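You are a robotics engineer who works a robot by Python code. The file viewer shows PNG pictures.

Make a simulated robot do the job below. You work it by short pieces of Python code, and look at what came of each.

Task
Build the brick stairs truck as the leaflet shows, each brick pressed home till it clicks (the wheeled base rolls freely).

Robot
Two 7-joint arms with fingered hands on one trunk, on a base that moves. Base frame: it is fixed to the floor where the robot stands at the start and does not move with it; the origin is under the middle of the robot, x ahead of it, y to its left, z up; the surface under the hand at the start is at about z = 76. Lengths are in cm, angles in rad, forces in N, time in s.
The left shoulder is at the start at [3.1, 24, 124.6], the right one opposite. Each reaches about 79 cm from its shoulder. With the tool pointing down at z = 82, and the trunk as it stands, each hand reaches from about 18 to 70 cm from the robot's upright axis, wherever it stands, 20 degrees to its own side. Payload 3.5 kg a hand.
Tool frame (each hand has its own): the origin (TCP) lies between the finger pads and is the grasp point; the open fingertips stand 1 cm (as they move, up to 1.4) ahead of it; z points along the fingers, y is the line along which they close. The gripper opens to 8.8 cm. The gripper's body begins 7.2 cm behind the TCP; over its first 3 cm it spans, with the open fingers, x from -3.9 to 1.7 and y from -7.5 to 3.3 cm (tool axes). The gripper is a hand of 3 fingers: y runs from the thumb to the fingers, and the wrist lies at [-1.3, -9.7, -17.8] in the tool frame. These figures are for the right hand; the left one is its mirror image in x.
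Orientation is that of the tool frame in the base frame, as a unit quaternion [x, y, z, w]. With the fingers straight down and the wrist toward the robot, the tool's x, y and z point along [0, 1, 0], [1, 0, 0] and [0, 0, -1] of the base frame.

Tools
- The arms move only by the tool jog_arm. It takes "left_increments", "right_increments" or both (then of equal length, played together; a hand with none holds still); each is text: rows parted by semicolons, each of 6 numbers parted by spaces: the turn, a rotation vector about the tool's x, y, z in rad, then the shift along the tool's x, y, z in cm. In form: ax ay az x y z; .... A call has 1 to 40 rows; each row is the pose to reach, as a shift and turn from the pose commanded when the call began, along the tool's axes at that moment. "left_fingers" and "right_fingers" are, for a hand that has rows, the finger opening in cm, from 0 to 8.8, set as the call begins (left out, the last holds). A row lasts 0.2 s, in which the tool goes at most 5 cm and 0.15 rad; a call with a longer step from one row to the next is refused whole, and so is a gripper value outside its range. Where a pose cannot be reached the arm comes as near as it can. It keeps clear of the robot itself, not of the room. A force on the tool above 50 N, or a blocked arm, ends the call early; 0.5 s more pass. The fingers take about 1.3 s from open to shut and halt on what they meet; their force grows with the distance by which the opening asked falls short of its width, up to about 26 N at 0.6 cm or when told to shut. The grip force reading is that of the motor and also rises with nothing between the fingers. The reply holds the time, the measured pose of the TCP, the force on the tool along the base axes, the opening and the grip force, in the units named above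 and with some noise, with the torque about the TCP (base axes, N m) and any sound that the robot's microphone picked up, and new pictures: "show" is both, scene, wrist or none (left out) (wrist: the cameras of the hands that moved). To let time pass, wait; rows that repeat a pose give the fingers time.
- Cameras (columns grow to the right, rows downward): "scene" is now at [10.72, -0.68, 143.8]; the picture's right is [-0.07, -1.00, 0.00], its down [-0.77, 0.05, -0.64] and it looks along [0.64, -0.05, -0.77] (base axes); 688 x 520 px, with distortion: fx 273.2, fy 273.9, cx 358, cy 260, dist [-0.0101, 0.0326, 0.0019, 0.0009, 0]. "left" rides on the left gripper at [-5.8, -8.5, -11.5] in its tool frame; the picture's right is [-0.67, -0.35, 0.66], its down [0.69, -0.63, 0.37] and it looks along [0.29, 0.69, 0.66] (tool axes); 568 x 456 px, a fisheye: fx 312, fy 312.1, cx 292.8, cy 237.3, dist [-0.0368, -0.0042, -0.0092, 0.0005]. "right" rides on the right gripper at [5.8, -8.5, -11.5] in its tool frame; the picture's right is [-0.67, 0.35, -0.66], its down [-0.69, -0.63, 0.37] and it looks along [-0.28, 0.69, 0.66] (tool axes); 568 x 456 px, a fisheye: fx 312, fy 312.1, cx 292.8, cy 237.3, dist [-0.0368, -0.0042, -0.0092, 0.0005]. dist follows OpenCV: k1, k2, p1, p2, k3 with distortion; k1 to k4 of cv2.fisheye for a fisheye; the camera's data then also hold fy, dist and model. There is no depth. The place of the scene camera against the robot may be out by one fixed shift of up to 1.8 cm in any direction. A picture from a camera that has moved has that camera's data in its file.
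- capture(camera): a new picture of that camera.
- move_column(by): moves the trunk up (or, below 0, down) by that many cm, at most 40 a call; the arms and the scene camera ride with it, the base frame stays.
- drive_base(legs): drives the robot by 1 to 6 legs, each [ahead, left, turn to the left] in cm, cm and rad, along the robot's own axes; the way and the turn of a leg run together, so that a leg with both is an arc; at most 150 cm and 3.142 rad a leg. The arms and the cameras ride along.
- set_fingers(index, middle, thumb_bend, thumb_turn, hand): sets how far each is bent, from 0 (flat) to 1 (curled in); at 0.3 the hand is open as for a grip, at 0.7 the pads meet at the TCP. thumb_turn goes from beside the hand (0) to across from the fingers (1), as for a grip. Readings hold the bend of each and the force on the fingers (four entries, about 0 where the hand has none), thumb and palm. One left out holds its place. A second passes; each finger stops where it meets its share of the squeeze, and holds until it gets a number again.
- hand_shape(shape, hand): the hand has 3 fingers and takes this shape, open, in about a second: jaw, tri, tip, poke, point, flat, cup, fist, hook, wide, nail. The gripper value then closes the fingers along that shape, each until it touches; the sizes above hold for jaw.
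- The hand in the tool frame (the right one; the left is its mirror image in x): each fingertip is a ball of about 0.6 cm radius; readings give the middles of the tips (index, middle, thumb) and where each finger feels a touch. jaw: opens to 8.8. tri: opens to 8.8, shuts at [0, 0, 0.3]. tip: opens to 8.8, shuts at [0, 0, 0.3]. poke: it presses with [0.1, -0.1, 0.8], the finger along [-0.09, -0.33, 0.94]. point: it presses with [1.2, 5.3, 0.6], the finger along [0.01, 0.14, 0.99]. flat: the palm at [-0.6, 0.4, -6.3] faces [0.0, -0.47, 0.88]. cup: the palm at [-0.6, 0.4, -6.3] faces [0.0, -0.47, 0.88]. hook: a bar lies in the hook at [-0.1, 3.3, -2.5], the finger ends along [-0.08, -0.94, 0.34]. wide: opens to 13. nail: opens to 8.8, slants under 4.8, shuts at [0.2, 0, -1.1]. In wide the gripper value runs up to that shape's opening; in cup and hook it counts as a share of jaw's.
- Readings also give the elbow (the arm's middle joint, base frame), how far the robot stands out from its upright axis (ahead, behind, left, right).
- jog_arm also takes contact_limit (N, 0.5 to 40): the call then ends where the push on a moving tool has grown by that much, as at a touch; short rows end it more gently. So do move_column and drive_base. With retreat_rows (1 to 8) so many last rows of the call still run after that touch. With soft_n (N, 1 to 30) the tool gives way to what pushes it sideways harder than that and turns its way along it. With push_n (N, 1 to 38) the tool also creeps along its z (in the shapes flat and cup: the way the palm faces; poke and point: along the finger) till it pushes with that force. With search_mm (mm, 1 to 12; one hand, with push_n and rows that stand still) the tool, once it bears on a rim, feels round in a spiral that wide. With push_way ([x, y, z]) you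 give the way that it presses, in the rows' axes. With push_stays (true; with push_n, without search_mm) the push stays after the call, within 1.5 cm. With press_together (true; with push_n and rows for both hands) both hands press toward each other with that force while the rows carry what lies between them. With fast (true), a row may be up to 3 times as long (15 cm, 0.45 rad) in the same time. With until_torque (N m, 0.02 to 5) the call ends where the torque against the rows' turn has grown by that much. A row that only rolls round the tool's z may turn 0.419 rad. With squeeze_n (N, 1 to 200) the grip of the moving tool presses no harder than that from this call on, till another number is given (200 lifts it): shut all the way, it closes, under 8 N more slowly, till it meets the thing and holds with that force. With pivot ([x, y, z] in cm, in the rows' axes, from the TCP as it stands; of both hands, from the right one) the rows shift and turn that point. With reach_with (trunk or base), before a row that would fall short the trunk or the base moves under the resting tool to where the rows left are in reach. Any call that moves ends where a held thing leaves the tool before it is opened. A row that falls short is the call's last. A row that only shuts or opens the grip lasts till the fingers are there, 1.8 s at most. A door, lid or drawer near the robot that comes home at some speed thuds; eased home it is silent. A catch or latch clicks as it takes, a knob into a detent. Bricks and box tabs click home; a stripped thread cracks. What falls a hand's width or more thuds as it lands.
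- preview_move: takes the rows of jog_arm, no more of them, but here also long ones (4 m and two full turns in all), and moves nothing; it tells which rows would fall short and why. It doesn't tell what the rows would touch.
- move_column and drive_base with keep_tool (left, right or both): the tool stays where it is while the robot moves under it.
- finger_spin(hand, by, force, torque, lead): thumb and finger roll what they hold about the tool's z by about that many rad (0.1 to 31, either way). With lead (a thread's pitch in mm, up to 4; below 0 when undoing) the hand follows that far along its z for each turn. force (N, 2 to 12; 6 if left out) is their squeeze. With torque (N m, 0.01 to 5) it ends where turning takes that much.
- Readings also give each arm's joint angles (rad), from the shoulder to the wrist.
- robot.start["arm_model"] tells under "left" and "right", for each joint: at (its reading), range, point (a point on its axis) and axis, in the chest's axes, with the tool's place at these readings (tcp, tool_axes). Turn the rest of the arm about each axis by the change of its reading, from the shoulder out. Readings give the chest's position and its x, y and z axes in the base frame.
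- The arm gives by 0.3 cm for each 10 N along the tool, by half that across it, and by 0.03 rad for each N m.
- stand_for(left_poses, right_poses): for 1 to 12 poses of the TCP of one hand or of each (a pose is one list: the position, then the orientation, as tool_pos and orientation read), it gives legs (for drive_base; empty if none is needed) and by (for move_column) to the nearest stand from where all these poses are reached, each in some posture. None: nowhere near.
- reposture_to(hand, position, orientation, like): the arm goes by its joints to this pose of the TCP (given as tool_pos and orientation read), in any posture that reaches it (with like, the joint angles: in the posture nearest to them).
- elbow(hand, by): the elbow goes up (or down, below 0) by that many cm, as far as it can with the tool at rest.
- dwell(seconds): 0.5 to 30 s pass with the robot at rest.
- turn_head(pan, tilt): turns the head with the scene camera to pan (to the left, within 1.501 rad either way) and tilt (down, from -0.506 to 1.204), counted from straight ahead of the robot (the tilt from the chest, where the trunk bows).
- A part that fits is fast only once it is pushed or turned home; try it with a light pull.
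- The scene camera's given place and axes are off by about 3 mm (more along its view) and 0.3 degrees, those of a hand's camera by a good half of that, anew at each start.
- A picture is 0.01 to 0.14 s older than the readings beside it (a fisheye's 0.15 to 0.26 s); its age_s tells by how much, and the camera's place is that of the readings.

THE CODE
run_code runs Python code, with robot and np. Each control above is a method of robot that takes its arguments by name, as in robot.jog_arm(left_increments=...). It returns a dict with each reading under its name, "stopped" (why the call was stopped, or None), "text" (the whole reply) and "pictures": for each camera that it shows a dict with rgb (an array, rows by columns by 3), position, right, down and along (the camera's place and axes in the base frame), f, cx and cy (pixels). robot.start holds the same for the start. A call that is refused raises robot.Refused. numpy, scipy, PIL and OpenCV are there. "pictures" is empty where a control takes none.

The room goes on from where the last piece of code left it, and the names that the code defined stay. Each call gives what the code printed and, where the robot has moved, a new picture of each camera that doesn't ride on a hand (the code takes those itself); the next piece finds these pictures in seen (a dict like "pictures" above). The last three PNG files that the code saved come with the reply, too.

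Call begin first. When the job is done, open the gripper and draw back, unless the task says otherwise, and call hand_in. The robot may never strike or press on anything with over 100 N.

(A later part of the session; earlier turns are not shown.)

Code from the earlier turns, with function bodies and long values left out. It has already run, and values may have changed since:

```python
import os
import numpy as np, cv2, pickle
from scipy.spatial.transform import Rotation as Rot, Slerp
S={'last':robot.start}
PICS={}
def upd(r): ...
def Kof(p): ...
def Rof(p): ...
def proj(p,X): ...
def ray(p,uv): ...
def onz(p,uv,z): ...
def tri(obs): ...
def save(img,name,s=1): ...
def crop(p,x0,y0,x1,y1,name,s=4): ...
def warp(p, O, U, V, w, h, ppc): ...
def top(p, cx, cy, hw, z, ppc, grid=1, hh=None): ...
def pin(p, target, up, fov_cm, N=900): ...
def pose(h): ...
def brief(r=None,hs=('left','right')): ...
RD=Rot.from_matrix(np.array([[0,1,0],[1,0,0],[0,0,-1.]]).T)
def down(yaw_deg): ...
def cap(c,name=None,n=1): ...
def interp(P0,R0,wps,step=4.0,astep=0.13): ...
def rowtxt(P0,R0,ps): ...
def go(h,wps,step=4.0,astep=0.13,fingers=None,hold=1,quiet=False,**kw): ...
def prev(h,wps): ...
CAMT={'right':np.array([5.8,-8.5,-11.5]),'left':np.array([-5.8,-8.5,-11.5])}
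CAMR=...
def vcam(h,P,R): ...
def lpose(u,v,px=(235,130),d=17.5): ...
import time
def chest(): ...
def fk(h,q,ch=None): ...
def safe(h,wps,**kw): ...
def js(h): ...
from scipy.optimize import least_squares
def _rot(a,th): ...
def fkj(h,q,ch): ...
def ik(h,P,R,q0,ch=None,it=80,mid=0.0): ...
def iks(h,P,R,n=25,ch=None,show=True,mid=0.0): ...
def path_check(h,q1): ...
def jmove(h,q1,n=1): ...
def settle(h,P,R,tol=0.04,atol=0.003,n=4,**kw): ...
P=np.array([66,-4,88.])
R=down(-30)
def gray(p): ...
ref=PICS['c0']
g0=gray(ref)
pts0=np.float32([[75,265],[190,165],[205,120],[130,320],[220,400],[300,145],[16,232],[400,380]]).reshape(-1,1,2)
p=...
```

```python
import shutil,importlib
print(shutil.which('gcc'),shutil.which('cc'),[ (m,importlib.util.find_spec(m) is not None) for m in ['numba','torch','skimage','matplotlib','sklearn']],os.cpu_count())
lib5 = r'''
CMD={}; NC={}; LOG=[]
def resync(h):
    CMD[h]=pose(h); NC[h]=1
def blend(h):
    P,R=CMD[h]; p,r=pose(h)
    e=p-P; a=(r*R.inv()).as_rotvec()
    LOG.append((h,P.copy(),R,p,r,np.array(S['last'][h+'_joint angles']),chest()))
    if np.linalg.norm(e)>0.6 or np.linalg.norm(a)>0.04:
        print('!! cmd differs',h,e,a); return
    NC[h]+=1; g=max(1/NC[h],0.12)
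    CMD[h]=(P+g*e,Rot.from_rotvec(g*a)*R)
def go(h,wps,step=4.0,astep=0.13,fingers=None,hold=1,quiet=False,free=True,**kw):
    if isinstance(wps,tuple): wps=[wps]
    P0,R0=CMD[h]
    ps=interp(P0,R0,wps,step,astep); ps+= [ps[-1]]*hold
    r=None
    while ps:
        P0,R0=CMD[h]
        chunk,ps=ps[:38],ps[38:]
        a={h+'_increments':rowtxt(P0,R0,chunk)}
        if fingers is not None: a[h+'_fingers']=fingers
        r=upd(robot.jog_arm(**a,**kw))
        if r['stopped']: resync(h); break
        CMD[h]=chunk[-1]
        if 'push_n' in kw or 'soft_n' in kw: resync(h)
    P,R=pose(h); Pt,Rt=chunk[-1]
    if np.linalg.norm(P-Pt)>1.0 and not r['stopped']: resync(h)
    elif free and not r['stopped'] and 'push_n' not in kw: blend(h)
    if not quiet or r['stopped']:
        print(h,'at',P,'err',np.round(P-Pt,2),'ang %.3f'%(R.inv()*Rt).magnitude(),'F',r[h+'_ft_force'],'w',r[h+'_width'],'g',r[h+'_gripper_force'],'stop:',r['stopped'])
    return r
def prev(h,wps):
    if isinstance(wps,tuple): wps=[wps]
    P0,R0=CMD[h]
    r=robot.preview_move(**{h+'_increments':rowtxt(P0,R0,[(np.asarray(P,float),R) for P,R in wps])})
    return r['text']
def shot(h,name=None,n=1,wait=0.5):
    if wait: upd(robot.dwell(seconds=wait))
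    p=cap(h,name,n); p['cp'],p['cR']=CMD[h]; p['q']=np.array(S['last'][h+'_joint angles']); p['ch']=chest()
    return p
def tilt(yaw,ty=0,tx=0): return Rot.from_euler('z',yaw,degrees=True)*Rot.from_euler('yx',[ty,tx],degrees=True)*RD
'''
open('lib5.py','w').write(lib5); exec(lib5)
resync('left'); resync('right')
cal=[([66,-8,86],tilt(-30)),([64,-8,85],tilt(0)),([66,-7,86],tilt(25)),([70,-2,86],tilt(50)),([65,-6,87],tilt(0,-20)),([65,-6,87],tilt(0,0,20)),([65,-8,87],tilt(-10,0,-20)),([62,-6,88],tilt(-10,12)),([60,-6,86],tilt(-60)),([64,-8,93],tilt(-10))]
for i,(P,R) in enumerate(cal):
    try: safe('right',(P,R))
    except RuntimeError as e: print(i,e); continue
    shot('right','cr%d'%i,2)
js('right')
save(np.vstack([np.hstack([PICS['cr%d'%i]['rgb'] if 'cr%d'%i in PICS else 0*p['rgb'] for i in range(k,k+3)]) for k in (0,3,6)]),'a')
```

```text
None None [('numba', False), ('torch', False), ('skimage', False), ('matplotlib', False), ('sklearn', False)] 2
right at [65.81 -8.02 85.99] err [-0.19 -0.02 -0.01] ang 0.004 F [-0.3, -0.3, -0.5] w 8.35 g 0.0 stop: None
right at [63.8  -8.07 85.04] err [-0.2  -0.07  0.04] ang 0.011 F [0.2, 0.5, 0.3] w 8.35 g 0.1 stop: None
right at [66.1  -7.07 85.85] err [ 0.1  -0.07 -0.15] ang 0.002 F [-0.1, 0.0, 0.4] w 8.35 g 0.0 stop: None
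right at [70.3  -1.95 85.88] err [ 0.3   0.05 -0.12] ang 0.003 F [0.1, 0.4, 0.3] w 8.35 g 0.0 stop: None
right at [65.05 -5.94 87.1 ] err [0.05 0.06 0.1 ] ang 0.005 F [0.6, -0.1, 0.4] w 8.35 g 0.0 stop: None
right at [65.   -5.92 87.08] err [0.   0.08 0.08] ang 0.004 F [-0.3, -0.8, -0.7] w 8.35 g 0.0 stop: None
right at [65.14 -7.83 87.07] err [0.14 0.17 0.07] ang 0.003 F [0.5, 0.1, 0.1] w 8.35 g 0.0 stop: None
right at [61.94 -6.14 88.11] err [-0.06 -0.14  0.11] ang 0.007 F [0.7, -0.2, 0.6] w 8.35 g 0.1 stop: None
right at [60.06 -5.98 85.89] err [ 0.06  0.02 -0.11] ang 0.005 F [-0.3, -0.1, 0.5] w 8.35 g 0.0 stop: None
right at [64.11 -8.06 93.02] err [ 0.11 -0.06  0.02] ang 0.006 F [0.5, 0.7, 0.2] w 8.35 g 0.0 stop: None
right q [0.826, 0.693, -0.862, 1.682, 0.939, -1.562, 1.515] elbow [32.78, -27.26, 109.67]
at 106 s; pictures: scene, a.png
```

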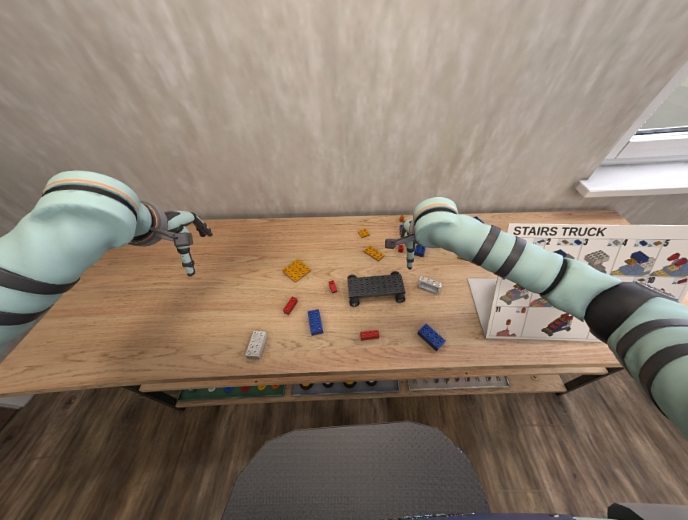

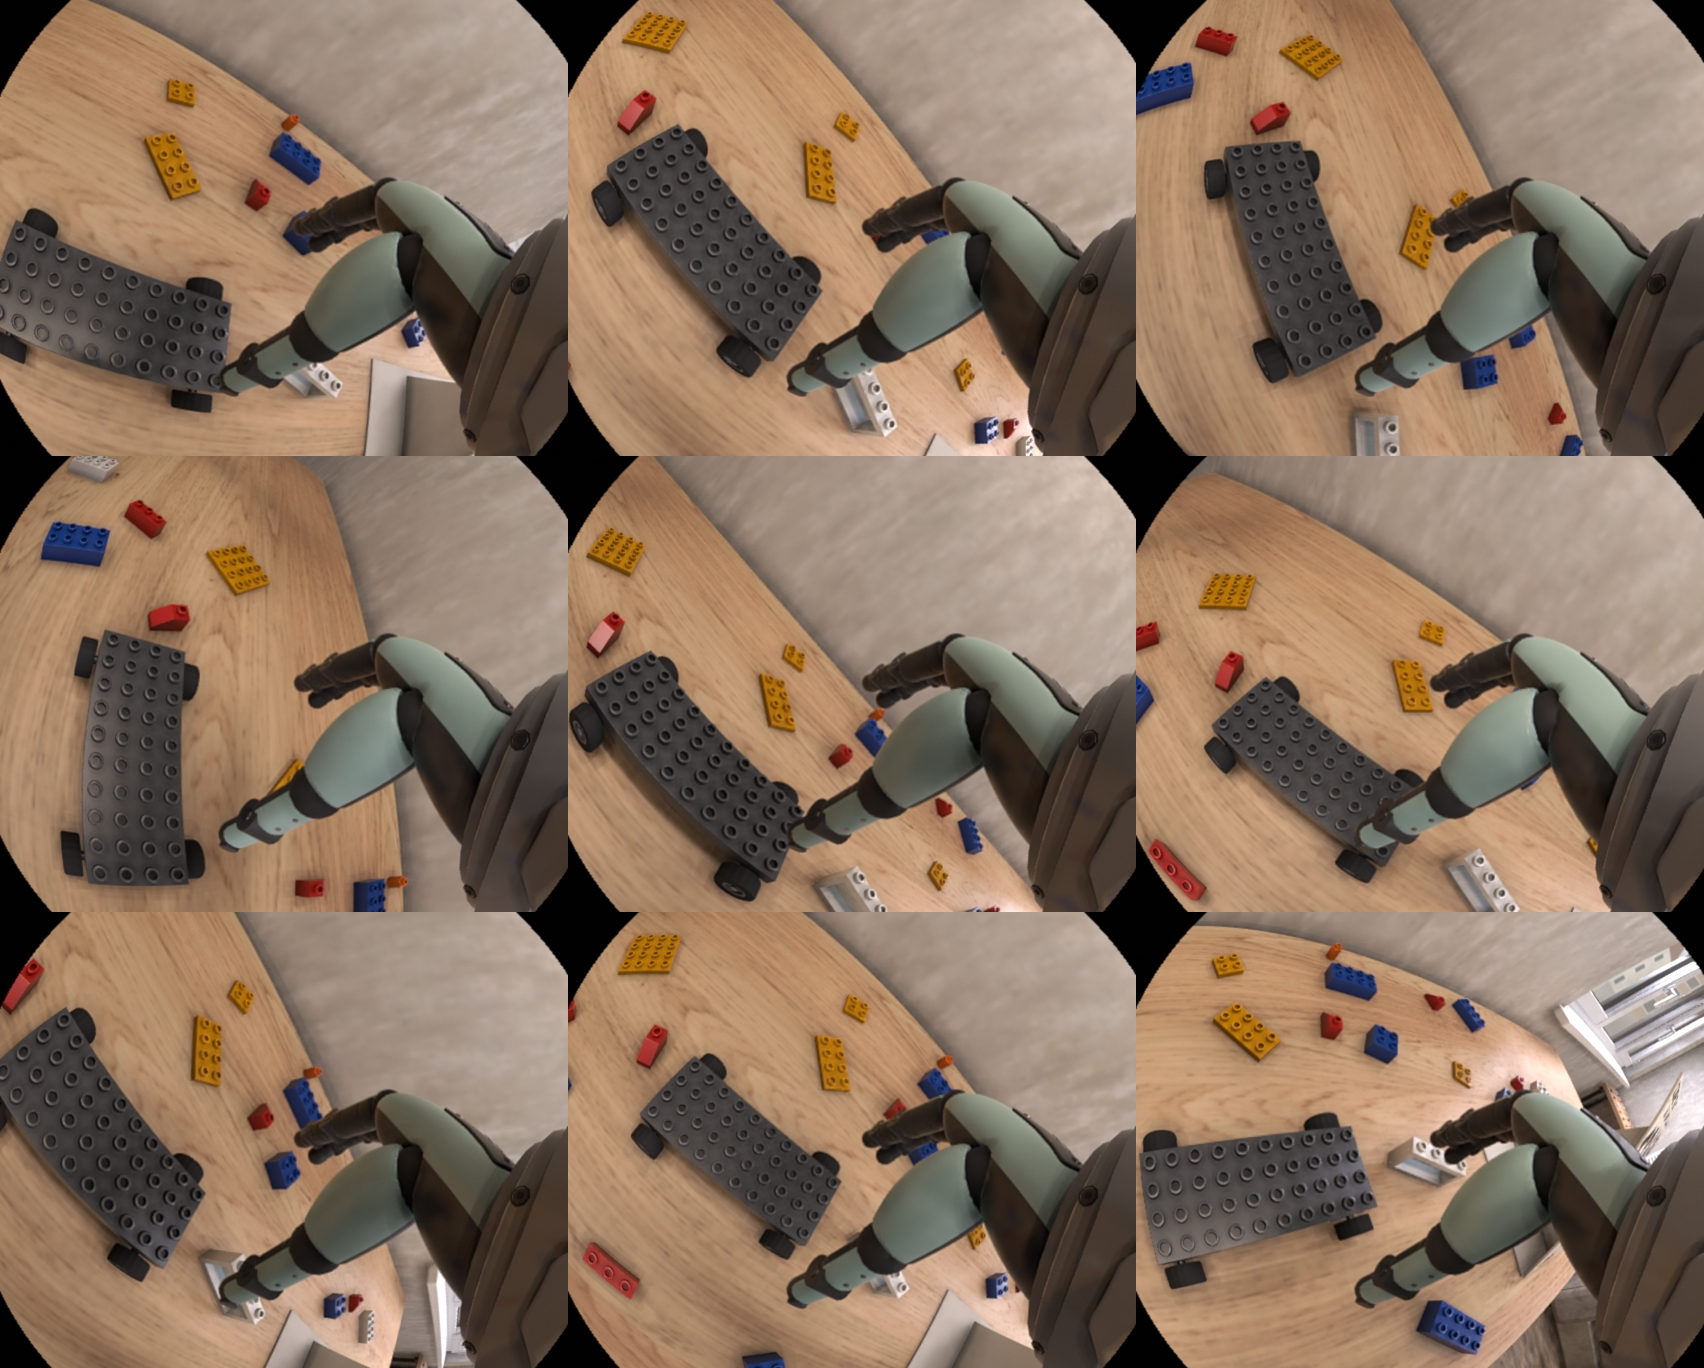

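```python
a=PICS['cr1']['rgb'][230:400,110:290]; b=PICS['cr3']['rgb'][45:215,30:210]
a=(np.clip(a/255.*1.5,0,1)*255).astype(np.uint8)
save(np.hstack([a,b]),'a',4.5)
a=PICS['cr8']['rgb'][30:170,60:280]
save(a,'b',6)
```

```text
at 106 s; pictures: a.png, b.png
```

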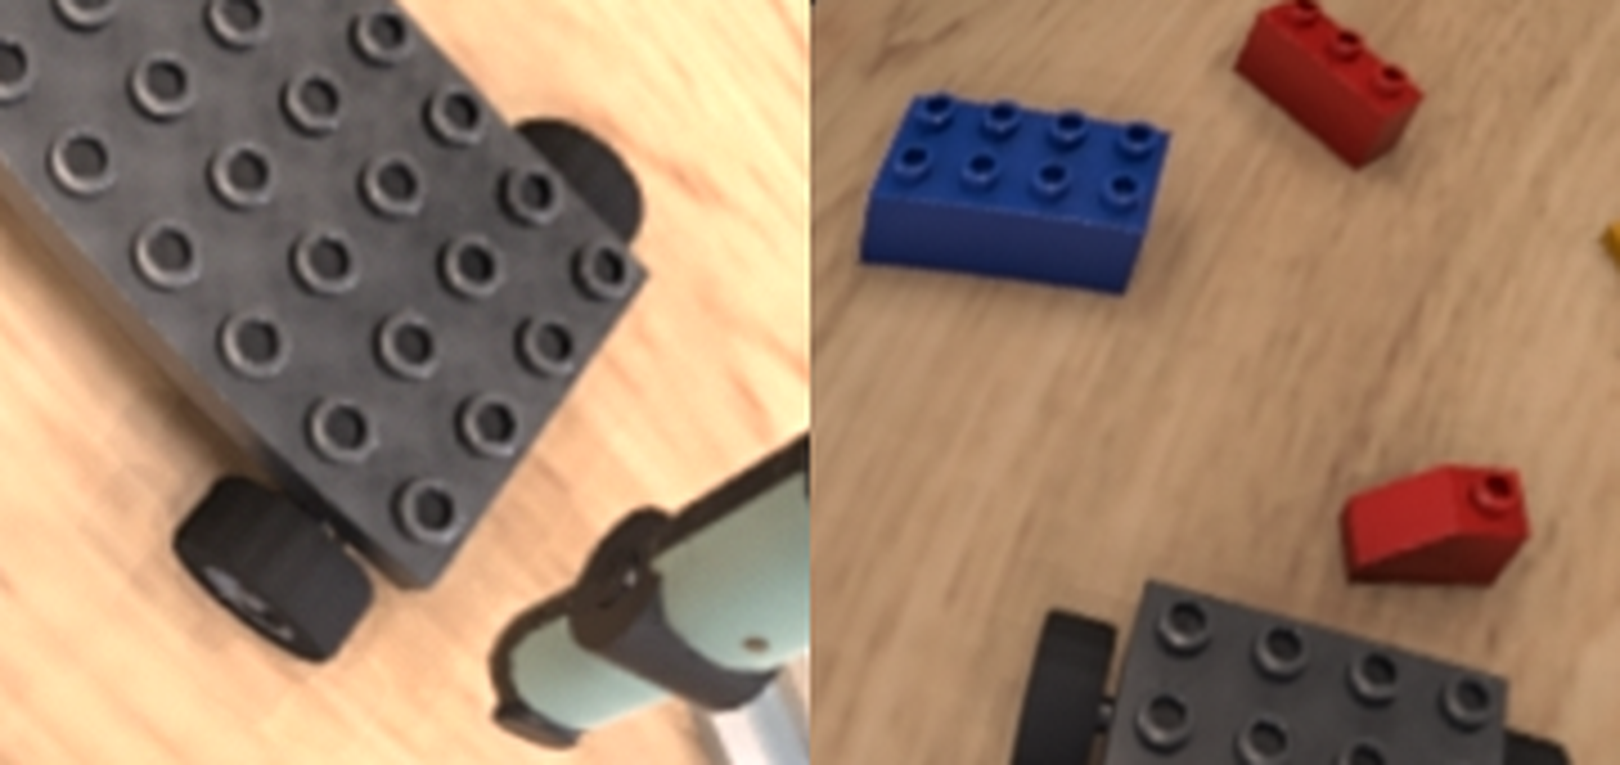

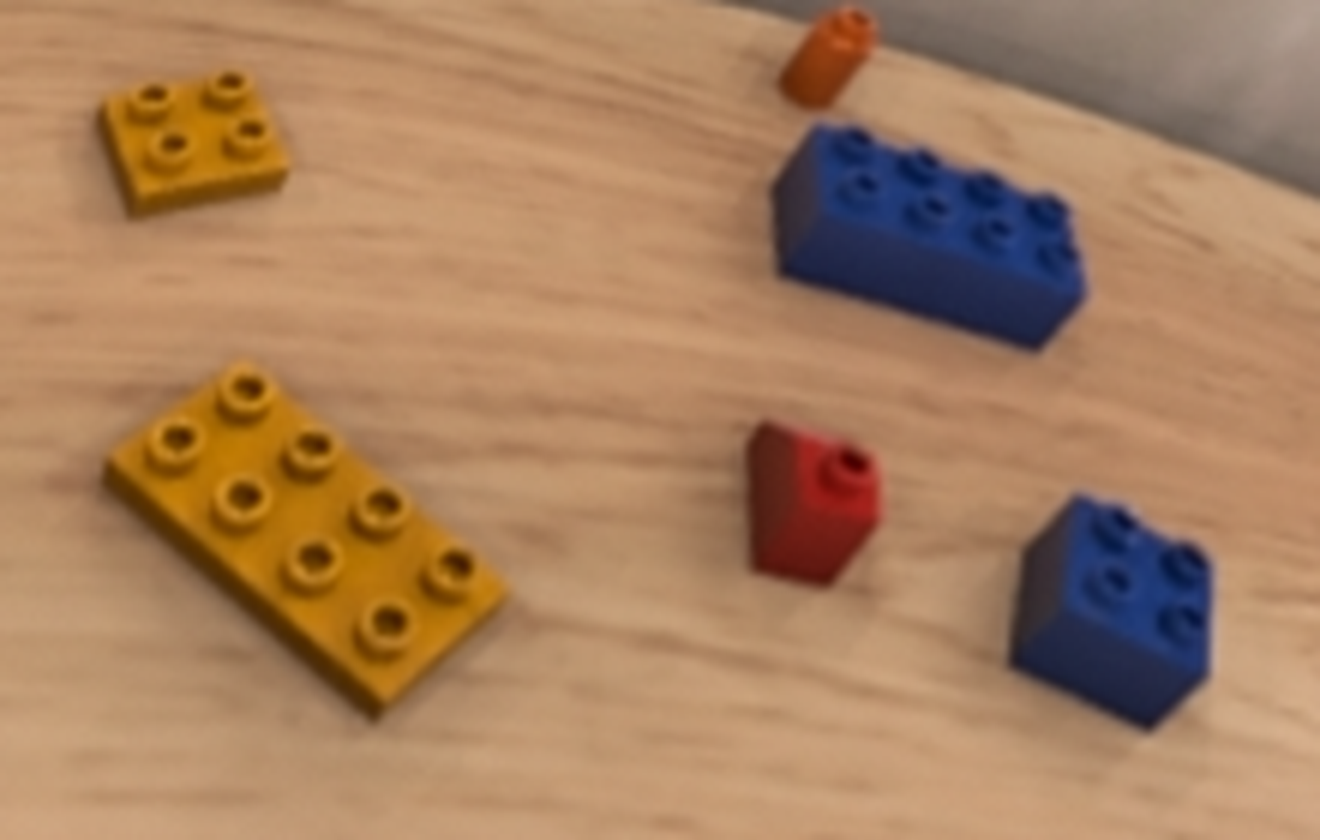

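```python
lib6 = r'''
from scipy import ndimage as ndi
G=dict(pitch=1.6,ro=0.47,ri=0.30,sh=0.40,gap=0.02,bh=1.92,ph=0.64,lip=0.5,rr=0.74)
def part(kind,nx,ny,h,col,t=(0,0,0),k=0): return dict(kind=kind,nx=nx,ny=ny,h=h,col=col,t=np.array(t,float),k=k)
def T4(R=None,t=(0,0,0)):
    M=np.eye(4); M[:3,3]=t
    if R is not None: M[:3,:3]=R.as_matrix() if hasattr(R,'as_matrix') else R
    return M
def Tz(x,y,z,yaw): return T4(Rot.from_euler('z',yaw,degrees=True),(x,y,z))
def desc(T):
    z=T[:3,2]; return 'xyz %s yaw %.2f up(%.1f,%.1f)deg'%(T[:3,3].round(3),np.degrees(np.arctan2(T[1,0],T[0,0])),np.degrees(np.arcsin(z[0])),np.degrees(np.arcsin(z[1])))
def yawof(T): return np.degrees(np.arctan2(T[1,0],T[0,0]))
def prims(pt):
    P=G['pitch']; a=pt['nx']*P/2-G['gap']; b=pt['ny']*P/2-G['gap']; h=pt['h']
    Rk=Rot.from_euler('z',90*pt['k'],degrees=True).as_matrix(); t=pt['t']; out=[]
    def box(lo,hi,extra=None):
        N=[[0,0,1],[1,0,0],[-1,0,0],[0,1,0],[0,-1,0],[0,0,-1]]; d=[hi[2],hi[0],-lo[0],hi[1],-lo[1],-lo[2]]
        if extra: N.append(extra[0]); d.append(extra[1])
        N=np.array(N,float)@Rk.T; d=np.array(d)+N@t
        C=np.array([[x,y,z] for x in(lo[0],hi[0]) for y in(lo[1],hi[1]) for z in(lo[2],hi[2])])@Rk.T+t
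        out.append(('poly',N,d,C))
    def cyl(c,ro,ri,hh,base=8):
        c=Rk@np.array(c,float)+t
        C=c+np.array([[x,y,z] for x in(-ro,ro) for y in(-ro,ro) for z in(0,hh)])
        out.append(('cyl',c,(ro,ri,hh,base),C))
    studs=[((i-(pt['nx']-1)/2)*P,(j-(pt['ny']-1)/2)*P) for i in range(pt['nx']) for j in range(pt['ny'])]
    if pt['kind']=='slope':
        n=np.array([-(h-G['lip']),0,a]); n/=np.linalg.norm(n); box((-a,-b,0),(a,b,h),(list(n),n[2]*h)); studs=[(P/2,0)]
    elif pt['kind']=='round': cyl((0,0,0),G['rr'],0,h,12)
    else: box((-a,-b,0),(a,b,h))
    for x,y in studs: cyl((x,y,h),G['ro'],G['ri'],G['sh'])
    return out
_RC={}
def camrays(p,ss):
    key=(p['model'],ss)
    if key not in _RC:
        H,W=p['rgb'].shape[:2]; u,v=np.meshgrid((np.arange(W*ss)+.5)/ss-.5,(np.arange(H*ss)+.5)/ss-.5)
        q=dict(p); q.update(right=np.array([1,0,0.]),down=np.array([0,1,0.]),along=np.array([0,0,1.]))
        _RC[key]=ray(q,np.c_[u.ravel(),v.ravel()]).reshape(H*ss,W*ss,3).astype(np.float32)
    return _RC[key]
def app(T,X): return np.asarray(X)@T[:3,:3].T+T[:3,3]
def dense(C):
    a=np.array([(C[i]+C[j])/2 for i in range(8) for j in range(i)]); return np.vstack([C,a])
def roi_of(p,model,T,m=10):
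    X=np.vstack([dense(pr[3]) for pt in model for pr in prims(pt)[:1]]); X=np.vstack([X,X+[0,0,G['sh']]]); uv=proj(p,app(T,X)); H,W=p['rgb'].shape[:2]
    return int(max(0,uv[:,0].min()-m)),int(max(0,uv[:,1].min()-m)),int(min(W,uv[:,0].max()+m)),int(min(H,uv[:,1].max()+m))
def render(p,model,T,roi,ss=3):
    x0,y0,x1,y1=roi
    M=(T[:3,:3].T@Rof(p)).astype(np.float32); o=T[:3,:3].T@(p['position']-T[:3,3])
    D=camrays(p,ss)[y0*ss:y1*ss,x0*ss:x1*ss]@M.T
    H,W=D.shape[:2]; Z=np.full((H,W),1e9,np.float32); L=np.full((H,W),-1,np.int32); NX=np.zeros((H,W),np.float32); NY=NX.copy()
    for ip,pt in enumerate(model):
        for pr in prims(pt):
            uv=proj(p,app(T,dense(pr[3]) if pr[0]=='poly' else pr[3]))
            a0=int(max(0,(uv[:,0].min()-2-x0)*ss)); a1=int(min(W,(uv[:,0].max()+3-x0)*ss)); b0=int(max(0,(uv[:,1].min()-2-y0)*ss)); b1=int(min(H,(uv[:,1].max()+3-y0)*ss))
            if a1<=a0 or b1<=b0: continue
            sl=(slice(b0,b1),slice(a0,a1)); d=D[sl]; z=Z[sl]; l=L[sl]
            with np.errstate(all='ignore'):
                if pr[0]=='poly':
                    tn=np.zeros(z.shape,np.float32); tf=np.full(z.shape,1e8,np.float32); f=np.zeros(z.shape,np.int32)
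                    for k,(n,dd) in enumerate(zip(pr[1],pr[2])):
                        den=d@n.astype(np.float32); num=np.float32(dd-n@o); t=num/den
                        if num<0:
                            t=np.where(den<0,t,1e9); m=t>tn; tn=np.where(m,t,tn); f[m]=k
                        else: tf=np.where(den>0,np.minimum(tf,t),tf)
                    m=(tn<tf)&(tn<z)&(tn>0); z[m]=tn[m]; l[m]=ip*16+f[m]
                else:
                    c=pr[1]; ro,ri,hh,bs=pr[2]; q=o-c; dx,dy,dz=d[...,0],d[...,1],d[...,2]
                    A=dx*dx+dy*dy; B=q[0]*dx+q[1]*dy; C0=q[0]**2+q[1]**2
                    t=np.full(z.shape,1e9); f=np.zeros(z.shape,np.int32)
                    ts=(-B-np.sqrt(B*B-A*(C0-ro*ro)))/A; zz=q[2]+ts*dz; m=(zz>=0)&(zz<=hh)&(ts>0); t[m]=ts[m]; f[m]=1
                    tt=(hh-q[2])/dz; r2=(q[0]+tt*dx)**2+(q[1]+tt*dy)**2
                    if q[2]>hh:
                        m=(r2<=ro*ro)&(r2>=ri*ri)&(tt>0); t[m]=tt[m]; f[m]=0
                        if ri>0:
                            hole=(r2<ri*ri)&(tt>0); ti=(-B+np.sqrt(np.maximum(0,B*B-A*(C0-ri*ri))))/A; tb=(0.01-q[2])/dz
                            m=hole&(ti<tb); t[m]=ti[m]; f[m]=2
                            m=hole&(ti>=tb); t[m]=tb[m]; f[m]=3
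                    m=t<z; z[m]=t[m]; l[m]=ip*16+bs+f[m]
                    xx=q[0]+t*dx; yy=q[1]+t*dy; rr=np.hypot(xx,yy)+1e-6
                    NX[sl][m]=(xx/rr)[m]; NY[sl][m]=(yy/rr)[m]
    return L,Z,NX,NY,D,o
def hmask(p):
    H,W=p['rgb'].shape[:2]
    if p['model']!='fisheye': return np.ones((H,W),bool)
    u,v=np.meshgrid(np.arange(W),np.arange(H)); m=np.hypot(u-p['cx'],v-p['cy'])<312
    if p.get('mask') is not None: m&=p['mask']
    return m
def synth(p,model,T,extra=0.,w=None,ss=3,roi=None,sig=0.95):
    roi=roi or roi_of(p,model,T,int(8+3*extra)); x0,y0,x1,y1=roi; H,W=y1-y0,x1-x0
    if H<8 or W<8: return None
    L,Z,NX,NY,D,o=render(p,model,T,roi,ss)
    fg=L>=0
    if fg.sum()<50: return None
    pix=((np.arange(H*ss)//ss)[:,None]*W+(np.arange(W*ss)//ss)[None,:])[fg]; l=L[fg]; nx=NX[fg]; ny=NY[fg]
    uu=(pix%W)/60.; vv=(pix//W)/60.
    F=[]; owner=[]
    def add(m,val,ow): F.append(np.bincount(pix[m],val,H*W)); owner.append(ow)
    for c in np.unique(l):
        m=l==c; n=m.sum(); add(m,None,c)
        if n>60*ss*ss:
            du=uu[m]-uu[m].mean(); dv=vv[m]-vv[m].mean(); add(m,du,-1); add(m,dv,-1)
            if n>5000*ss*ss: add(m,du*du,-1); add(m,du*dv,-1); add(m,dv*dv,-1)
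        if c%16 in (8,9,10,13) and n>15*ss*ss: add(m,nx[m],-1); add(m,ny[m],-1)
    F=(np.stack(F,1)/ss**2).astype(np.float32).reshape(H,W,-1); owner=np.array(owner)
    al0=F[...,owner>=0].sum(2)
    s=np.hypot(sig,extra)
    F=np.concatenate([cv2.GaussianBlur(F[...,i:i+4].copy(),(0,0),s).reshape(H,W,-1) for i in range(0,F.shape[2],4)],2)
    al=F[...,owner>=0].sum(2)
    I=p['rgb'][y0:y1,x0:x1].astype(np.float32); I0=I
    if extra>0: I=cv2.GaussianBlur(I,(0,0),extra)
    dist=ndi.distance_transform_edt(al0<0.3); far=dist>2.2+extra*1.2
    if far.sum()<5: far=dist>=dist.max()
    idx=ndi.distance_transform_edt(~far,return_distances=False,return_indices=True)
    B=cv2.GaussianBlur(I0[idx[0],idx[1]],(0,0),1.0+extra*.5)
    valid=(dist<=2.2+extra*1.5)&hmask(p)[y0:y1,x0:x1]
    Y=(I-(1-al)[...,None]*B)[valid]; A=F[valid]
    if len(Y)<30: return None
    # start weights from the colour expected
    w=np.ones(len(Y))
    for it in range(4):
        Aw=A*w[:,None].astype(np.float32); c=np.linalg.solve((Aw.T@A).astype(float)+1e-2*np.eye(A.shape[1]),Aw.T@Y)
        r=Y-A@c; e=np.linalg.norm(r,axis=1); sc=max(6.,np.median(e)*2.0); w=1/(1+(e/sc)**2)**2
    Sy=(F.reshape(H*W,-1)@c).reshape(H,W,3)+(1-al)[...,None]*B
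    Fg=(F.reshape(H*W,-1)@c).reshape(H,W,3)
    gy,gx=np.gradient(Fg,axis=(0,1)); ay,ax=np.gradient(al); gx=gx-ax[...,None]*B; gy=gy-ay[...,None]*B
    Zs=Z.reshape(H,ss,W,ss).min((1,3)); Zs=ndi.minimum_filter(Zs,3)
    idx=ndi.distance_transform_edt(Zs>1e8,return_distances=False,return_indices=True); Zs=Zs[idx[0],idx[1]]
    Xm=o+D[ss//2::ss,ss//2::ss][valid]*Zs[valid][:,None]
    return dict(roi=roi,I=I,S=Sy,valid=valid,r=r,e=e,gx=gx[valid],gy=gy[valid],Xm=Xm,L=L,al=al,ss=ss,med=np.median(e))
def normal_eq(p,T,sy,cen):
    gx,gy,r,e=sy['gx'],sy['gy'],sy['r'],sy['e']
    g=np.sqrt((gx**2+gy**2).sum(1)); k=g>2.0
    gx,gy,r,e,g=gx[k],gy[k],r[k],e[k],g[k]
    sc=max(6.,sy['med']*2)+0.6*g; w=1/(1+(e/sc)**2)**2/(1+(g/35)**2)
    X=app(T,sy['Xm'][k]); u0=proj(p,X); Jp=np.stack([(proj(p,X+1e-3*np.eye(3)[i])-u0)/1e-3 for i in range(3)],2)
    d=X-cen; Jr=np.stack([np.einsum('nij,nj->ni',Jp,np.cross(np.eye(3)[i],d)) for i in range(3)],2)
    Ju=np.concatenate([Jp,Jr],2)
    J=-(gx[:,:,None]*Ju[:,None,0,:]+gy[:,:,None]*Ju[:,None,1,:])
    Jw=J*w[:,None,None]
    s2=(max(5.,sy['med'])**2)*25
    return np.einsum('nci,ncj->ij',Jw,J)/s2,np.einsum('nci,nc->i',Jw,r)/s2
def fit(pics,model,T,sd=(1,1,1,.1,.1,.2),sched=(3,3,1.5,1.5,0,0,0,0),verbose=False,info=None,T0=None):
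    if isinstance(pics,dict): pics=[pics]
    T0=T.copy() if T0 is None else T0; T=T.copy(); cm=np.mean([pt['t']+[0,0,pt['h']*.7] for pt in model],0); W0=np.diag(1/np.square(np.maximum(sd,1e-5)))
    for ex in sched:
        Hs=np.zeros((6,6)); b=np.zeros(6); cen=app(T,cm); meds=[]
        for p in pics:
            sy=synth(p,model,T,ex,ss=2 if ex>0 else 3)
            if sy is None: continue
            h_,b_=normal_eq(p,T,sy,cen); Hs+=h_; b+=b_; meds.append(round(float(sy['med']),1))
        e0=np.r_[cen-app(T0,cm),Rot.from_matrix(T[:3,:3]@T0[:3,:3].T).as_rotvec()]
        dx=np.linalg.solve(Hs+W0,b*1.3-W0@e0)
        s=min(1,(0.15+0.1*ex)/max(1e-9,np.linalg.norm(dx[:3])),0.08/max(1e-9,np.linalg.norm(dx[3:]))); dx*=s
        dR=Rot.from_rotvec(dx[3:]).as_matrix(); T[:3,:3]=dR@T[:3,:3]; T[:3,3]=dR@(T[:3,3]-cen)+cen+dx[:3]
        if verbose: print(ex,meds,dx.round(4))
    if info is not None: info.update(sd=np.sqrt(np.diag(np.linalg.inv(Hs+W0))),med=meds,last=dx,H=Hs)
    return T
def overlay(p,items,roi=None,s=4,gain=1.0,m=14):
    if roi is None:
        rs=np.array([roi_of(p,mo,T,m) for mo,T in items]); roi=(rs[:,0].min(),rs[:,1].min(),rs[:,2].max(),rs[:,3].max())
    x0,y0,x1,y1=roi
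    im=cv2.resize(np.ascontiguousarray(p['rgb'][y0:y1,x0:x1]),None,fx=s,fy=s,interpolation=cv2.INTER_CUBIC)
    if gain!=1: im=(255*(im/255.)**(1/gain)).astype(np.uint8)
    for (mo,T),col in zip(items,[(0,255,0),(255,0,255),(0,255,255),(255,255,0)]*5):
        L=render(p,mo,T,roi,s)[0]; L=np.where((L>=0)&((L%16==10)|(L%16==11)),L//16*16+8,L)
        e=np.zeros(L.shape,bool); e[1:]|=L[1:]!=L[:-1]; e[:,1:]|=L[:,1:]!=L[:,:-1]
        im[e]=(im[e]*0.35+np.array(col)*0.65).astype(np.uint8)
    return im
def hcat(ims):
    H=max(i.shape[0] for i in ims); return np.hstack([np.pad(i,((0,H-i.shape[0]),(0,4),(0,0))) for i in ims])
def vcat(ims):
    W=max(i.shape[1] for i in ims); return np.vstack([np.pad(i,((0,4),(0,W-i.shape[1]),(0,0))) for i in ims])
'''
open('lib6.py','w').write(lib6); exec(lib6)
BASE=[part('brick',10,4,0.64,'dark',(0,0,-0.64))]
Tb=Tz(64.7,-1.05,78.8,-95)
t0=time.time(); inf={}
p=PICS['cr1']
T=fit(p,BASE,Tb,sd=(1,1,1,.05,.05,.1),verbose=True,info=inf); print(desc(T),inf['sd'],time.time()-t0)
sy=synth(p,BASE,T)
save(hcat([overlay(p,[(BASE,T)],s=3,gain=1.4),cv2.resize(np.clip(sy['S']*1.5,0,255).astype(np.uint8),None,fx=3,fy=3)]),'a')
```

```text
3 [3.5] [ 0.023  0.016  0.053  0.015 -0.028  0.008]
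3 [2.8] [-0.014  0.018  0.062  0.004 -0.     0.003]
1.5 [4.2] [-0.018  0.021  0.044 -0.004  0.009 -0.002]
1.5 [4.0] [-0.007  0.017  0.026 -0.003  0.005 -0.002]
0 [6.6] [-0.01   0.023  0.056 -0.006  0.01  -0.003]
0 [6.0] [-0.002  0.011  0.018 -0.001  0.003 -0.001]
0 [5.8] [ 0.001  0.003  0.001  0.     0.    -0.   ]
0 [5.7] [ 0.     0.001  0.     0.    -0.     0.   ]
xyz [64.675 -0.942 79.061] yaw -94.87 up(-0.1,-0.3)deg [0.004 0.002 0.006 0.001 0.001 0.001] 5.022677183151245
at 106 s; pictures: a.png
```

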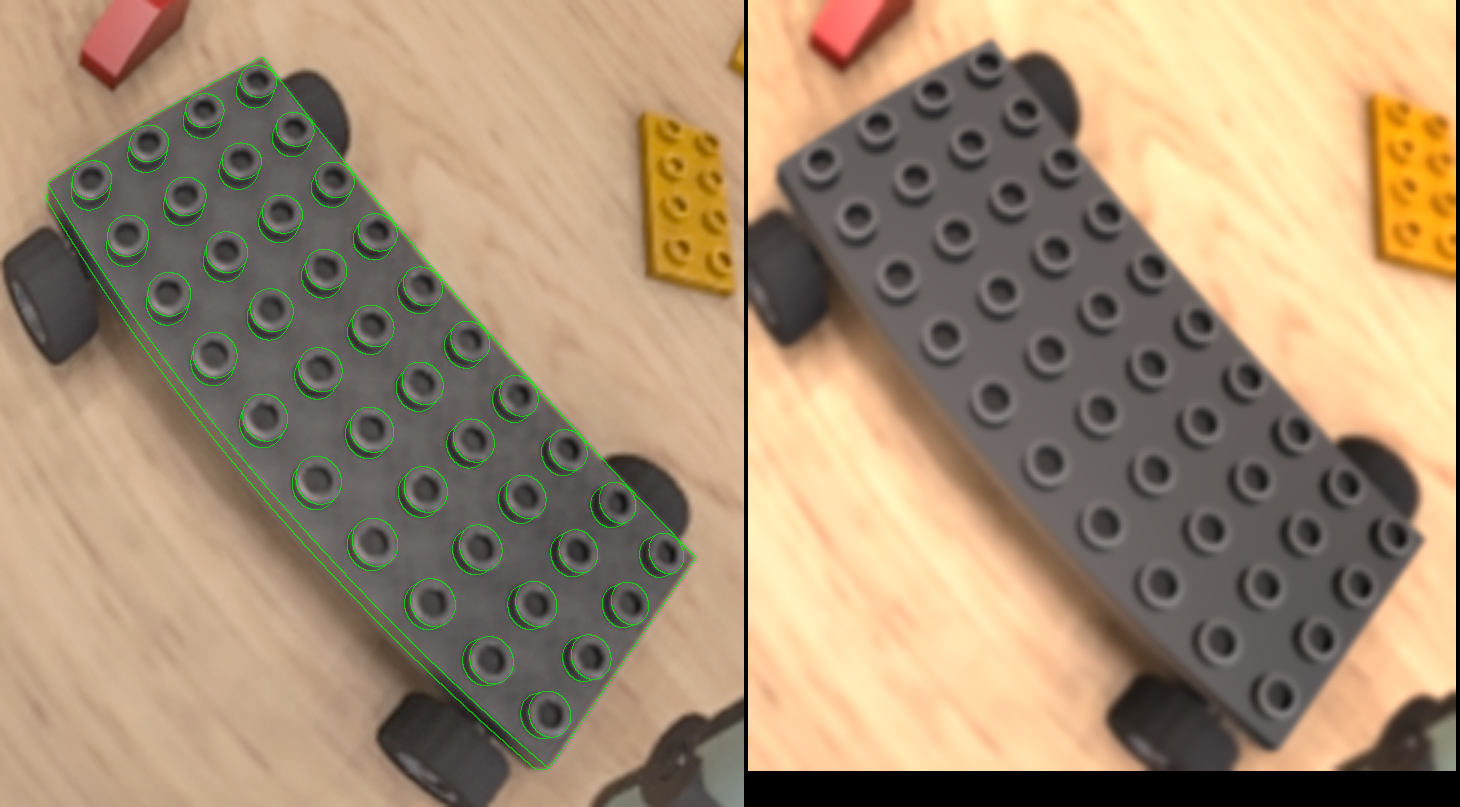

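```python
def polymask(polys,flip=False):
    m=np.ones((456,568),np.uint8)
    for q in polys:
        q=np.array(q,float)
        if flip: q[:,0]=585.6-q[:,0]
        cv2.fillPoly(m,[q.round().astype(np.int32)],0)
    return m>0
OPEN=[[(290,226),(300,212),(335,193),(372,183),(380,173),(405,176),(450,192),(515,238),(568,210),(568,456),(455,456),(455,385),(415,318),(345,358),(280,385),(238,402),(216,392),(216,370),(245,340),(283,318),(305,275),(325,256),(306,250)]]
MOPEN={'right':polymask(OPEN),'left':polymask(OPEN,True)}
for i in range(10): PICS['cr%d'%i]['mask']=MOPEN['right']
p=PICS['cr1']; p2=PICS['cr3']; T2=fit(p2,BASE,T,sd=(1,1,1,.05,.05,.1),sched=(1.5,1.5,0,0,0))
def cost(): return np.mean([np.mean(np.minimum(synth(pp,BASE,TT)['e'],25)) for pp,TT in((p,T),(p2,T2))])
for key,vals in (('sh',[.3,.35,.4,.45,.5]),('ro',[.43,.45,.47,.49]),('ri',[.24,.27,.30,.33]),('gap',[0,.02,.04])):
    cs=[]
    for v in vals: G[key]=v; cs.append(cost())
    G[key]=vals[int(np.argmin(cs))]; print(key,vals,np.round(cs,3))
for s_ in (0.7,0.85,1.0,1.2): print(s_,np.mean(np.minimum(synth(p,BASE,T,sig=s_)['e'],25)))
TF={}
for i in range(10):
    pp=PICS['cr%d'%i]; TF[i]=fit(pp,BASE,T,sd=(1,1,1,.05,.05,.1),sched=(3,3,1.5,1.5,0,0,0,0)); print(i,desc(TF[i]))
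```

```text
sh [0.3, 0.35, 0.4, 0.45, 0.5] [8.469 7.985 7.659 7.761 8.206]
ro [0.43, 0.45, 0.47, 0.49] [8.05  7.665 7.659 8.016]
ri [0.24, 0.27, 0.3, 0.33] [8.368 7.9   7.659 7.98 ]
gap [0, 0.02, 0.04] [7.923 7.659 7.663]
0.7 7.002887282813785
0.85 7.039239297870813
1.0 7.28905923940678
1.2 7.842318958416022
0 xyz [64.517 -1.014 79.048] yaw -94.94 up(-0.1,-0.1)deg
1 xyz [64.675 -0.942 79.06 ] yaw -94.87 up(-0.1,-0.3)deg
2 xyz [64.675 -0.819 79.001] yaw -94.97 up(0.1,-0.3)deg
3 xyz [64.57  -0.784 79.07 ] yaw -94.85 up(0.2,-0.2)deg
4 xyz [64.706 -1.02  79.124] yaw -94.83 up(-0.1,-0.0)deg
5 xyz [64.762 -0.83  78.941] yaw -94.84 up(-0.1,-0.3)deg
6 xyz [64.588 -1.008 79.071] yaw -94.91 up(-0.0,-0.2)deg
7 xyz [64.539 -0.923 78.848] yaw -94.84 up(0.1,-0.3)deg
8 xyz [64.526 -1.122 79.049] yaw -94.83 up(-0.3,-0.0)deg
9 xyz [64.609 -0.984 78.997] yaw -94.92 up(-0.1,-0.3)deg
at 106 s; pictures: none, as the robot has not moved
```

```python
G.update(sh=0.42,ro=0.46,gap=0.03)
synth.__defaults__=(0.,None,3,None,0.8)
def Tcam(p): return T4(Rof(p),p['position'])
def ex(v): return T4(Rot.from_rotvec(v[3:]),v[:3])
def lg(T): return np.r_[T[:3,3],Rot.from_matrix(T[:3,:3]).as_rotvec()]
inv=np.linalg.inv
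def handeye(h,pics,TFs,tools,label,X0=None):
    u,s_,vt=np.linalg.svd(CAMR[h]); X0=T4(u@vt,CAMT[h])
    CO=[inv(Tcam(p))@T for p,T in zip(pics,TFs)]
    def res(v):
        X=X0@ex(v[:6]); O=Tz(*v[6:10])
        return np.concatenate([lg(inv(O)@Tt@X@co)*[1,1,1,10,10,10] for Tt,co in zip(tools,CO)])
    s=least_squares(res,np.r_[np.zeros(6),TFs[0][:3,3],yawof(TFs[0])])
    r=res(s.x).reshape(-1,6); X=X0@ex(s.x[:6])
    print(label,'rms',r.std(0).round(3),'cam',X[:3,3].round(3),'drot',s.x[3:6].round(4),'obj',s.x[6:].round(3))
    return X,r
pics=[PICS['cr%d'%i] for i in range(10)]; TFs=[TF[i] for i in range(10)]
L=LOG[-10:]
chain=[T4(L[0][2],L[0][1])]
for i in range(1,10): chain.append(chain[-1]@inv(T4(pics[i-1]['cR'],pics[i-1]['cp']))@T4(L[i][2],L[i][1]))
# align chain to the readings
def res0(v): return np.concatenate([lg(inv(T4(p['tR'],p['tp']))@ex(v)@c)*[1,1,1,20,20,20] for p,c in zip(pics,chain)])
v=least_squares(res0,np.zeros(6)).x; print('chain vs readings',res0(v).reshape(-1,6).std(0)); chain=[ex(v)@c for c in chain]
Xc,rc=handeye('right',pics,TFs,chain,'chain'); print(rc)
handeye('right',pics,TFs,[T4(p['cR'],p['cp']) for p in pics],'cmd')
handeye('right',pics,TFs,[T4(p['tR'],p['tp']) for p in pics],'read')
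def fkT(h,q,ch):
    P,R,_=fk(h,q,ch); return T4(R,P)
Xf,rf=handeye('right',pics,TFs,[fkT('right',p['q'],p['ch']) for p in pics],'fk')
u,s_,vt=np.linalg.svd(CAMR['right']); X0=T4(u@vt,CAMT['right'])
handeye('right',pics,TFs,[Tcam(p)@inv(X0) for p in pics],'camgiven')
print(np.array([lg(inv(c)@fkT('right',p['q'],p['ch'])) for p,c in zip(pics,chain)]))
print(np.mean([(inv(c)@Tcam(p))[:3,3] for p,c in zip(pics,chain)],0))
```

```text
chain vs readings [0.092 0.106 0.086 0.04  0.057 0.05 ]
chain rms [0.056 0.069 0.068 0.025 0.023 0.022] cam [  5.86   -8.744 -11.629] drot [-0.007  0.006  0.003] obj [ 64.443  -1.026  79.218 -95.216]
[[-0.071  0.115 -0.015  0.018 -0.038 -0.045]
 [-0.07   0.034  0.082  0.029  0.041  0.043]
 [-0.061  0.045  0.032  0.018  0.016 -0.009]
 [-0.026 -0.012  0.108  0.026  0.027 -0.001]
 [ 0.047 -0.027 -0.01   0.     0.001  0.006]
 [ 0.067  0.047 -0.017 -0.008  0.02  -0.01 ]
 [ 0.088 -0.105  0.044  0.012 -0.     0.012]
 [ 0.047 -0.018 -0.089 -0.033 -0.02  -0.012]
 [-0.022  0.042 -0.008  0.046  0.002  0.02 ]
 [ 0.002 -0.121 -0.126 -0.034 -0.019 -0.005]]
cmd rms [0.05  0.044 0.063 0.023 0.017 0.018] cam [  5.848  -8.707 -11.605] drot [-0.008  0.006  0.004] obj [ 64.425  -1.062  79.185 -95.214]
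read rms [0.05  0.075 0.07  0.021 0.019 0.015] cam [  5.962  -8.663 -11.564] drot [-0.006  0.004  0.   ] obj [ 64.506  -0.923  79.148 -95.055]
fk rms [0.04  0.037 0.094 0.015 0.015 0.009] cam [  5.859  -8.793 -11.648] drot [-0.004  0.002 -0.002] obj [ 64.279  -0.95   79.496 -94.858]
camgiven rms [0.034 0.048 0.052 0.016 0.013 0.01 ] cam [  5.991  -8.722 -11.705] drot [-0.007  0.006  0.002] obj [ 64.424  -0.889  79.217 -95.337]
[[-0.116 -0.213 -0.326 -0.     0.001 -0.005]
 [ 0.007 -0.095 -0.375 -0.001 -0.004  0.004]
 [ 0.062 -0.101 -0.261  0.    -0.001 -0.002]
 [ 0.037 -0.024 -0.16   0.004 -0.     0.   ]
 [ 0.107  0.051 -0.439 -0.005 -0.001  0.   ]
 [ 0.209 -0.138 -0.239 -0.    -0.003 -0.002]
 [ 0.01   0.041 -0.232 -0.002  0.001  0.002]
 [-0.027 -0.148 -0.223 -0.004  0.002 -0.003]
 [-0.219 -0.091 -0.251 -0.003 -0.002  0.001]
 [ 0.008 -0.088 -0.187 -0.004  0.003  0.001]]
[  5.806  -8.552 -11.424]
at 106 s; pictures: none, as the robot has not moved
```

```python
def avgT(Ts,w):
    w=np.array(w,float)/np.sum(w)
    return T4(Rot.from_matrix(np.array([T[:3,:3] for T in Ts])).mean(w),np.sum([T[:3,3]*a for T,a in zip(Ts,w)],0))
def X0of(h):
    u,s_,vt=np.linalg.svd(CAMR[h]); return T4(u@vt,CAMT[h])
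XC={'right':handeye('right',pics,TFs,[T4(p['cR'],p['cp']) for p in pics],'cmd')[0]}
XG={'right':inv(X0)@handeye('right',pics,TFs,[Tcam(p)@inv(X0) for p in pics],'camgiven')[0]}
XC['right']=avgT([XC['right'],handeye('right',pics,TFs,[T4(p['tR'],p['tp']) for p in pics],'read')[0]],[1,1])
def setcam(p,T):
    q=dict(p); q.update(position=T[:3,3].copy(),right=T[:3,0].copy(),down=T[:3,1].copy(),along=T[:3,2].copy()); return q
def fixcam(p,w=(0.45,0.4,0.15)):
    h=p['cam']
    if h not in XC or 'fixed' in p: return p
    q=setcam(p,avgT([T4(p['cR'],p['cp'])@XC[h],Tcam(p)@XG[h],T4(p['tR'],p['tp'])@XC[h]],w)); q['fixed']=True; return q
fp=[fixcam(p) for p in pics]
for p,q,T in zip(pics,fp,TFs): print(desc(Tcam(q)@inv(Tcam(p))@T))
Y24=[part('brick',4,2,0.64,'yellow')]
for i in [0,1,4,6,7,8,9]:
    T=fit(fp[i],Y24,Tz(77.8,-4.2,76.1,36),sd=(1,1,1,.001,.001,.2),sched=(4,4,3,3,3,1.5,1.5,0,0,0,0)); print(i,desc(T))
save(hcat([overlay(fp[i],[(Y24,T)],s=5) for i in (0,1,6)]),'a')
```

```text
cmd rms [0.05  0.044 0.063 0.023 0.017 0.018] cam [  5.848  -8.707 -11.605] drot [-0.008  0.006  0.004] obj [ 64.425  -1.062  79.185 -95.214]
camgiven rms [0.034 0.048 0.052 0.016 0.013 0.01 ] cam [  5.991  -8.722 -11.705] drot [-0.007  0.006  0.002] obj [ 64.424  -0.889  79.217 -95.337]
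read rms [0.05  0.075 0.07  0.021 0.019 0.015] cam [  5.962  -8.663 -11.564] drot [-0.006  0.004  0.   ] obj [ 64.506  -0.923  79.148 -95.055]
xyz [64.453 -0.899 79.204] yaw -95.26 up(0.0,0.1)deg
xyz [64.417 -0.932 79.265] yaw -95.09 up(-0.1,-0.1)deg
xyz [64.435 -0.924 79.171] yaw -95.26 up(-0.0,-0.1)deg
xyz [64.415 -0.939 79.231] yaw -95.19 up(-0.1,-0.0)deg
xyz [64.438 -0.999 79.196] yaw -95.22 up(-0.0,0.1)deg
xyz [64.507 -0.968 79.159] yaw -95.22 up(0.1,-0.0)deg
xyz [64.408 -0.961 79.216] yaw -95.19 up(-0.1,0.0)deg
xyz [64.409 -0.984 79.1  ] yaw -95.21 up(0.2,0.1)deg
xyz [64.513 -0.964 79.199] yaw -95.12 up(-0.2,0.0)deg
xyz [64.408 -0.961 79.105] yaw -95.25 up(0.1,-0.0)deg
0 xyz [77.985 -3.83  76.576] yaw 37.66 up(-0.0,-0.0)deg
1 xyz [77.508 -3.861 76.823] yaw 36.87 up(-0.0,-0.0)deg
4 xyz [77.613 -3.874 76.558] yaw 37.17 up(-0.0,-0.0)deg
6 xyz [78.002 -3.741 76.548] yaw 37.63 up(-0.0,-0.0)deg
7 xyz [77.883 -3.832 76.635] yaw 36.74 up(-0.0,-0.0)deg
8 xyz [78.047 -3.894 76.452] yaw 37.60 up(-0.0,-0.0)deg
9 xyz [77.664 -3.819 76.981] yaw 37.05 up(-0.0,-0.0)deg
at 106 s; pictures: a.png
```

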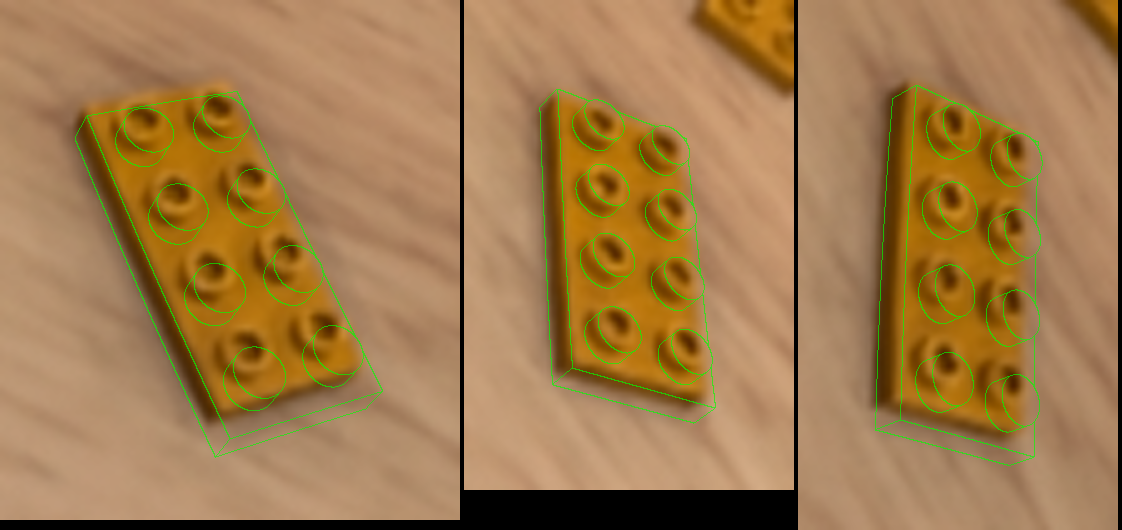

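```python
src=open('lib6.py').read()
src=src.replace("G=dict(pitch=1.6,ro=0.47,ri=0.30,sh=0.40,gap=0.02","G=dict(pitch=1.6,ro=0.46,ri=0.30,sh=0.42,gap=0.03").replace("sig=0.95","sig=0.8")
src=src.replace("al=al,ss=ss,","al=al,A=A,ss=ss,")
a=src.index('def normal_eq'); b=src.index('def fit(')
src=src[:a]+'''def normal_eq(p,T,sy,cen):
    gx,gy,r,e,A=sy['gx'],sy['gy'],sy['r'],sy['e'],sy['A']
    g=np.sqrt((gx**2+gy**2).sum(1))
    sc=max(6.,sy['med']*2)+0.8*g; w=1/(1+(e/sc)**2)**2/(1+(g/35)**2)
    X=app(T,sy['Xm']); u0=proj(p,X); Jp=np.stack([(proj(p,X+1e-3*np.eye(3)[i])-u0)/1e-3 for i in range(3)],2)
    d=X-cen; Jr=np.stack([np.einsum('nij,nj->ni',Jp,np.cross(np.eye(3)[i],d)) for i in range(3)],2)
    Ju=np.concatenate([Jp,Jr],2)
    J=-(gx[:,:,None]*Ju[:,None,0,:]+gy[:,:,None]*Ju[:,None,1,:])
    Z=np.c_[J.reshape(len(J),18),r].astype(np.float32); Aw=A*w[:,None].astype(np.float32)
    Z=Z-A@np.linalg.solve((Aw.T@A).astype(float)+1e-2*np.eye(A.shape[1]),Aw.T@Z).astype(np.float32)
    J=Z[:,:18].reshape(-1,3,6).astype(float); r=Z[:,18:]
    Jw=J*w[:,None,None]
    s2=(max(5.,sy['med'])**2)*25
    return np.einsum('nci,ncj->ij',Jw,J)/s2,np.einsum('nci,nc->i',Jw,r)/s2
'''+src[b:]
src=src.replace("b*1.3-W0@e0","b*1.15-W0@e0")
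open('lib6.py','w').write(src); exec(src)
inf={}
T=fit([fp[i] for i in (0,1,4,6,7,8)],Y24,Tz(77.8,-3.9,76.5,37),sd=(1,1,1,.001,.001,.2),sched=(3,3,1.5,1.5,0,0,0),verbose=True,info=inf); print(desc(T),inf['sd'])
TY=T
B24=[part('brick',4,2,1.92,'blue')]; B22=[part('brick',2,2,1.92,'blue')]; SL=[part('slope',2,1,1.92,'red')]
T2=fit([fp[i] for i in (0,6,8)],B24,Tz(86.5,-18.3,76.4,78),sd=(1,1,1,.001,.001,.2),sched=(4,4,3,3,1.5,1.5,0,0,0),info=inf); print(desc(T2),inf['sd'])
T3=fit([fp[i] for i in (1,2,3,5,7,9)],SL,Tz(67.3,10.8,76.4,10),sd=(1,1,1,.001,.001,.2),sched=(4,4,3,3,1.5,1.5,0,0,0),info=inf); print(desc(T3),inf['sd'])
save(vcat([hcat([overlay(fp[i],[(Y24,T)],s=5) for i in (0,1,6)]),hcat([overlay(fp[i],[(B24,T2)],s=5) for i in (0,6,8)]),hcat([overlay(fp[i],[(SL,T3)],s=5) for i in (1,2,3,5)])]),'a')
```

```text
3 [4.7, 3.6, 2.8, 3.7, 3.2, 5.4] [ 0.226  0.077 -0.052 -0.    -0.     0.005]
3 [3.6, 2.8, 2.6, 2.8, 2.3, 4.5] [ 0.216  0.029 -0.115  0.    -0.     0.002]
1.5 [6.6, 5.5, 4.5, 4.9, 4.8, 7.6] [ 0.132 -0.013 -0.101  0.    -0.     0.003]
1.5 [5.9, 5.2, 4.5, 4.6, 5.0, 6.9] [ 0.068 -0.003 -0.047  0.    -0.     0.002]
0 [10.2, 10.2, 7.1, 7.7, 8.4, 11.7] [ 0.107 -0.022 -0.082 -0.     0.    -0.001]
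0 [9.1, 9.9, 7.0, 7.2, 8.7, 11.2] [ 0.071 -0.01  -0.049 -0.    -0.    -0.   ]
0 [8.5, 9.5, 7.0, 6.9, 9.4, 10.6] [ 0.053 -0.006 -0.036  0.    -0.    -0.   ]
xyz [78.673 -3.848 76.017] yaw 37.60 up(0.0,0.0)deg [0.022 0.008 0.021 0.001 0.001 0.002]
xyz [ 86.594 -18.359  75.878] yaw 76.95 up(0.0,0.0)deg [0.037 0.031 0.03  0.001 0.001 0.004]
xyz [67.559 10.978 76.226] yaw 10.44 up(0.0,-0.0)deg [0.011 0.014 0.021 0.001 0.001 0.004]
at 106 s; pictures: a.png
```

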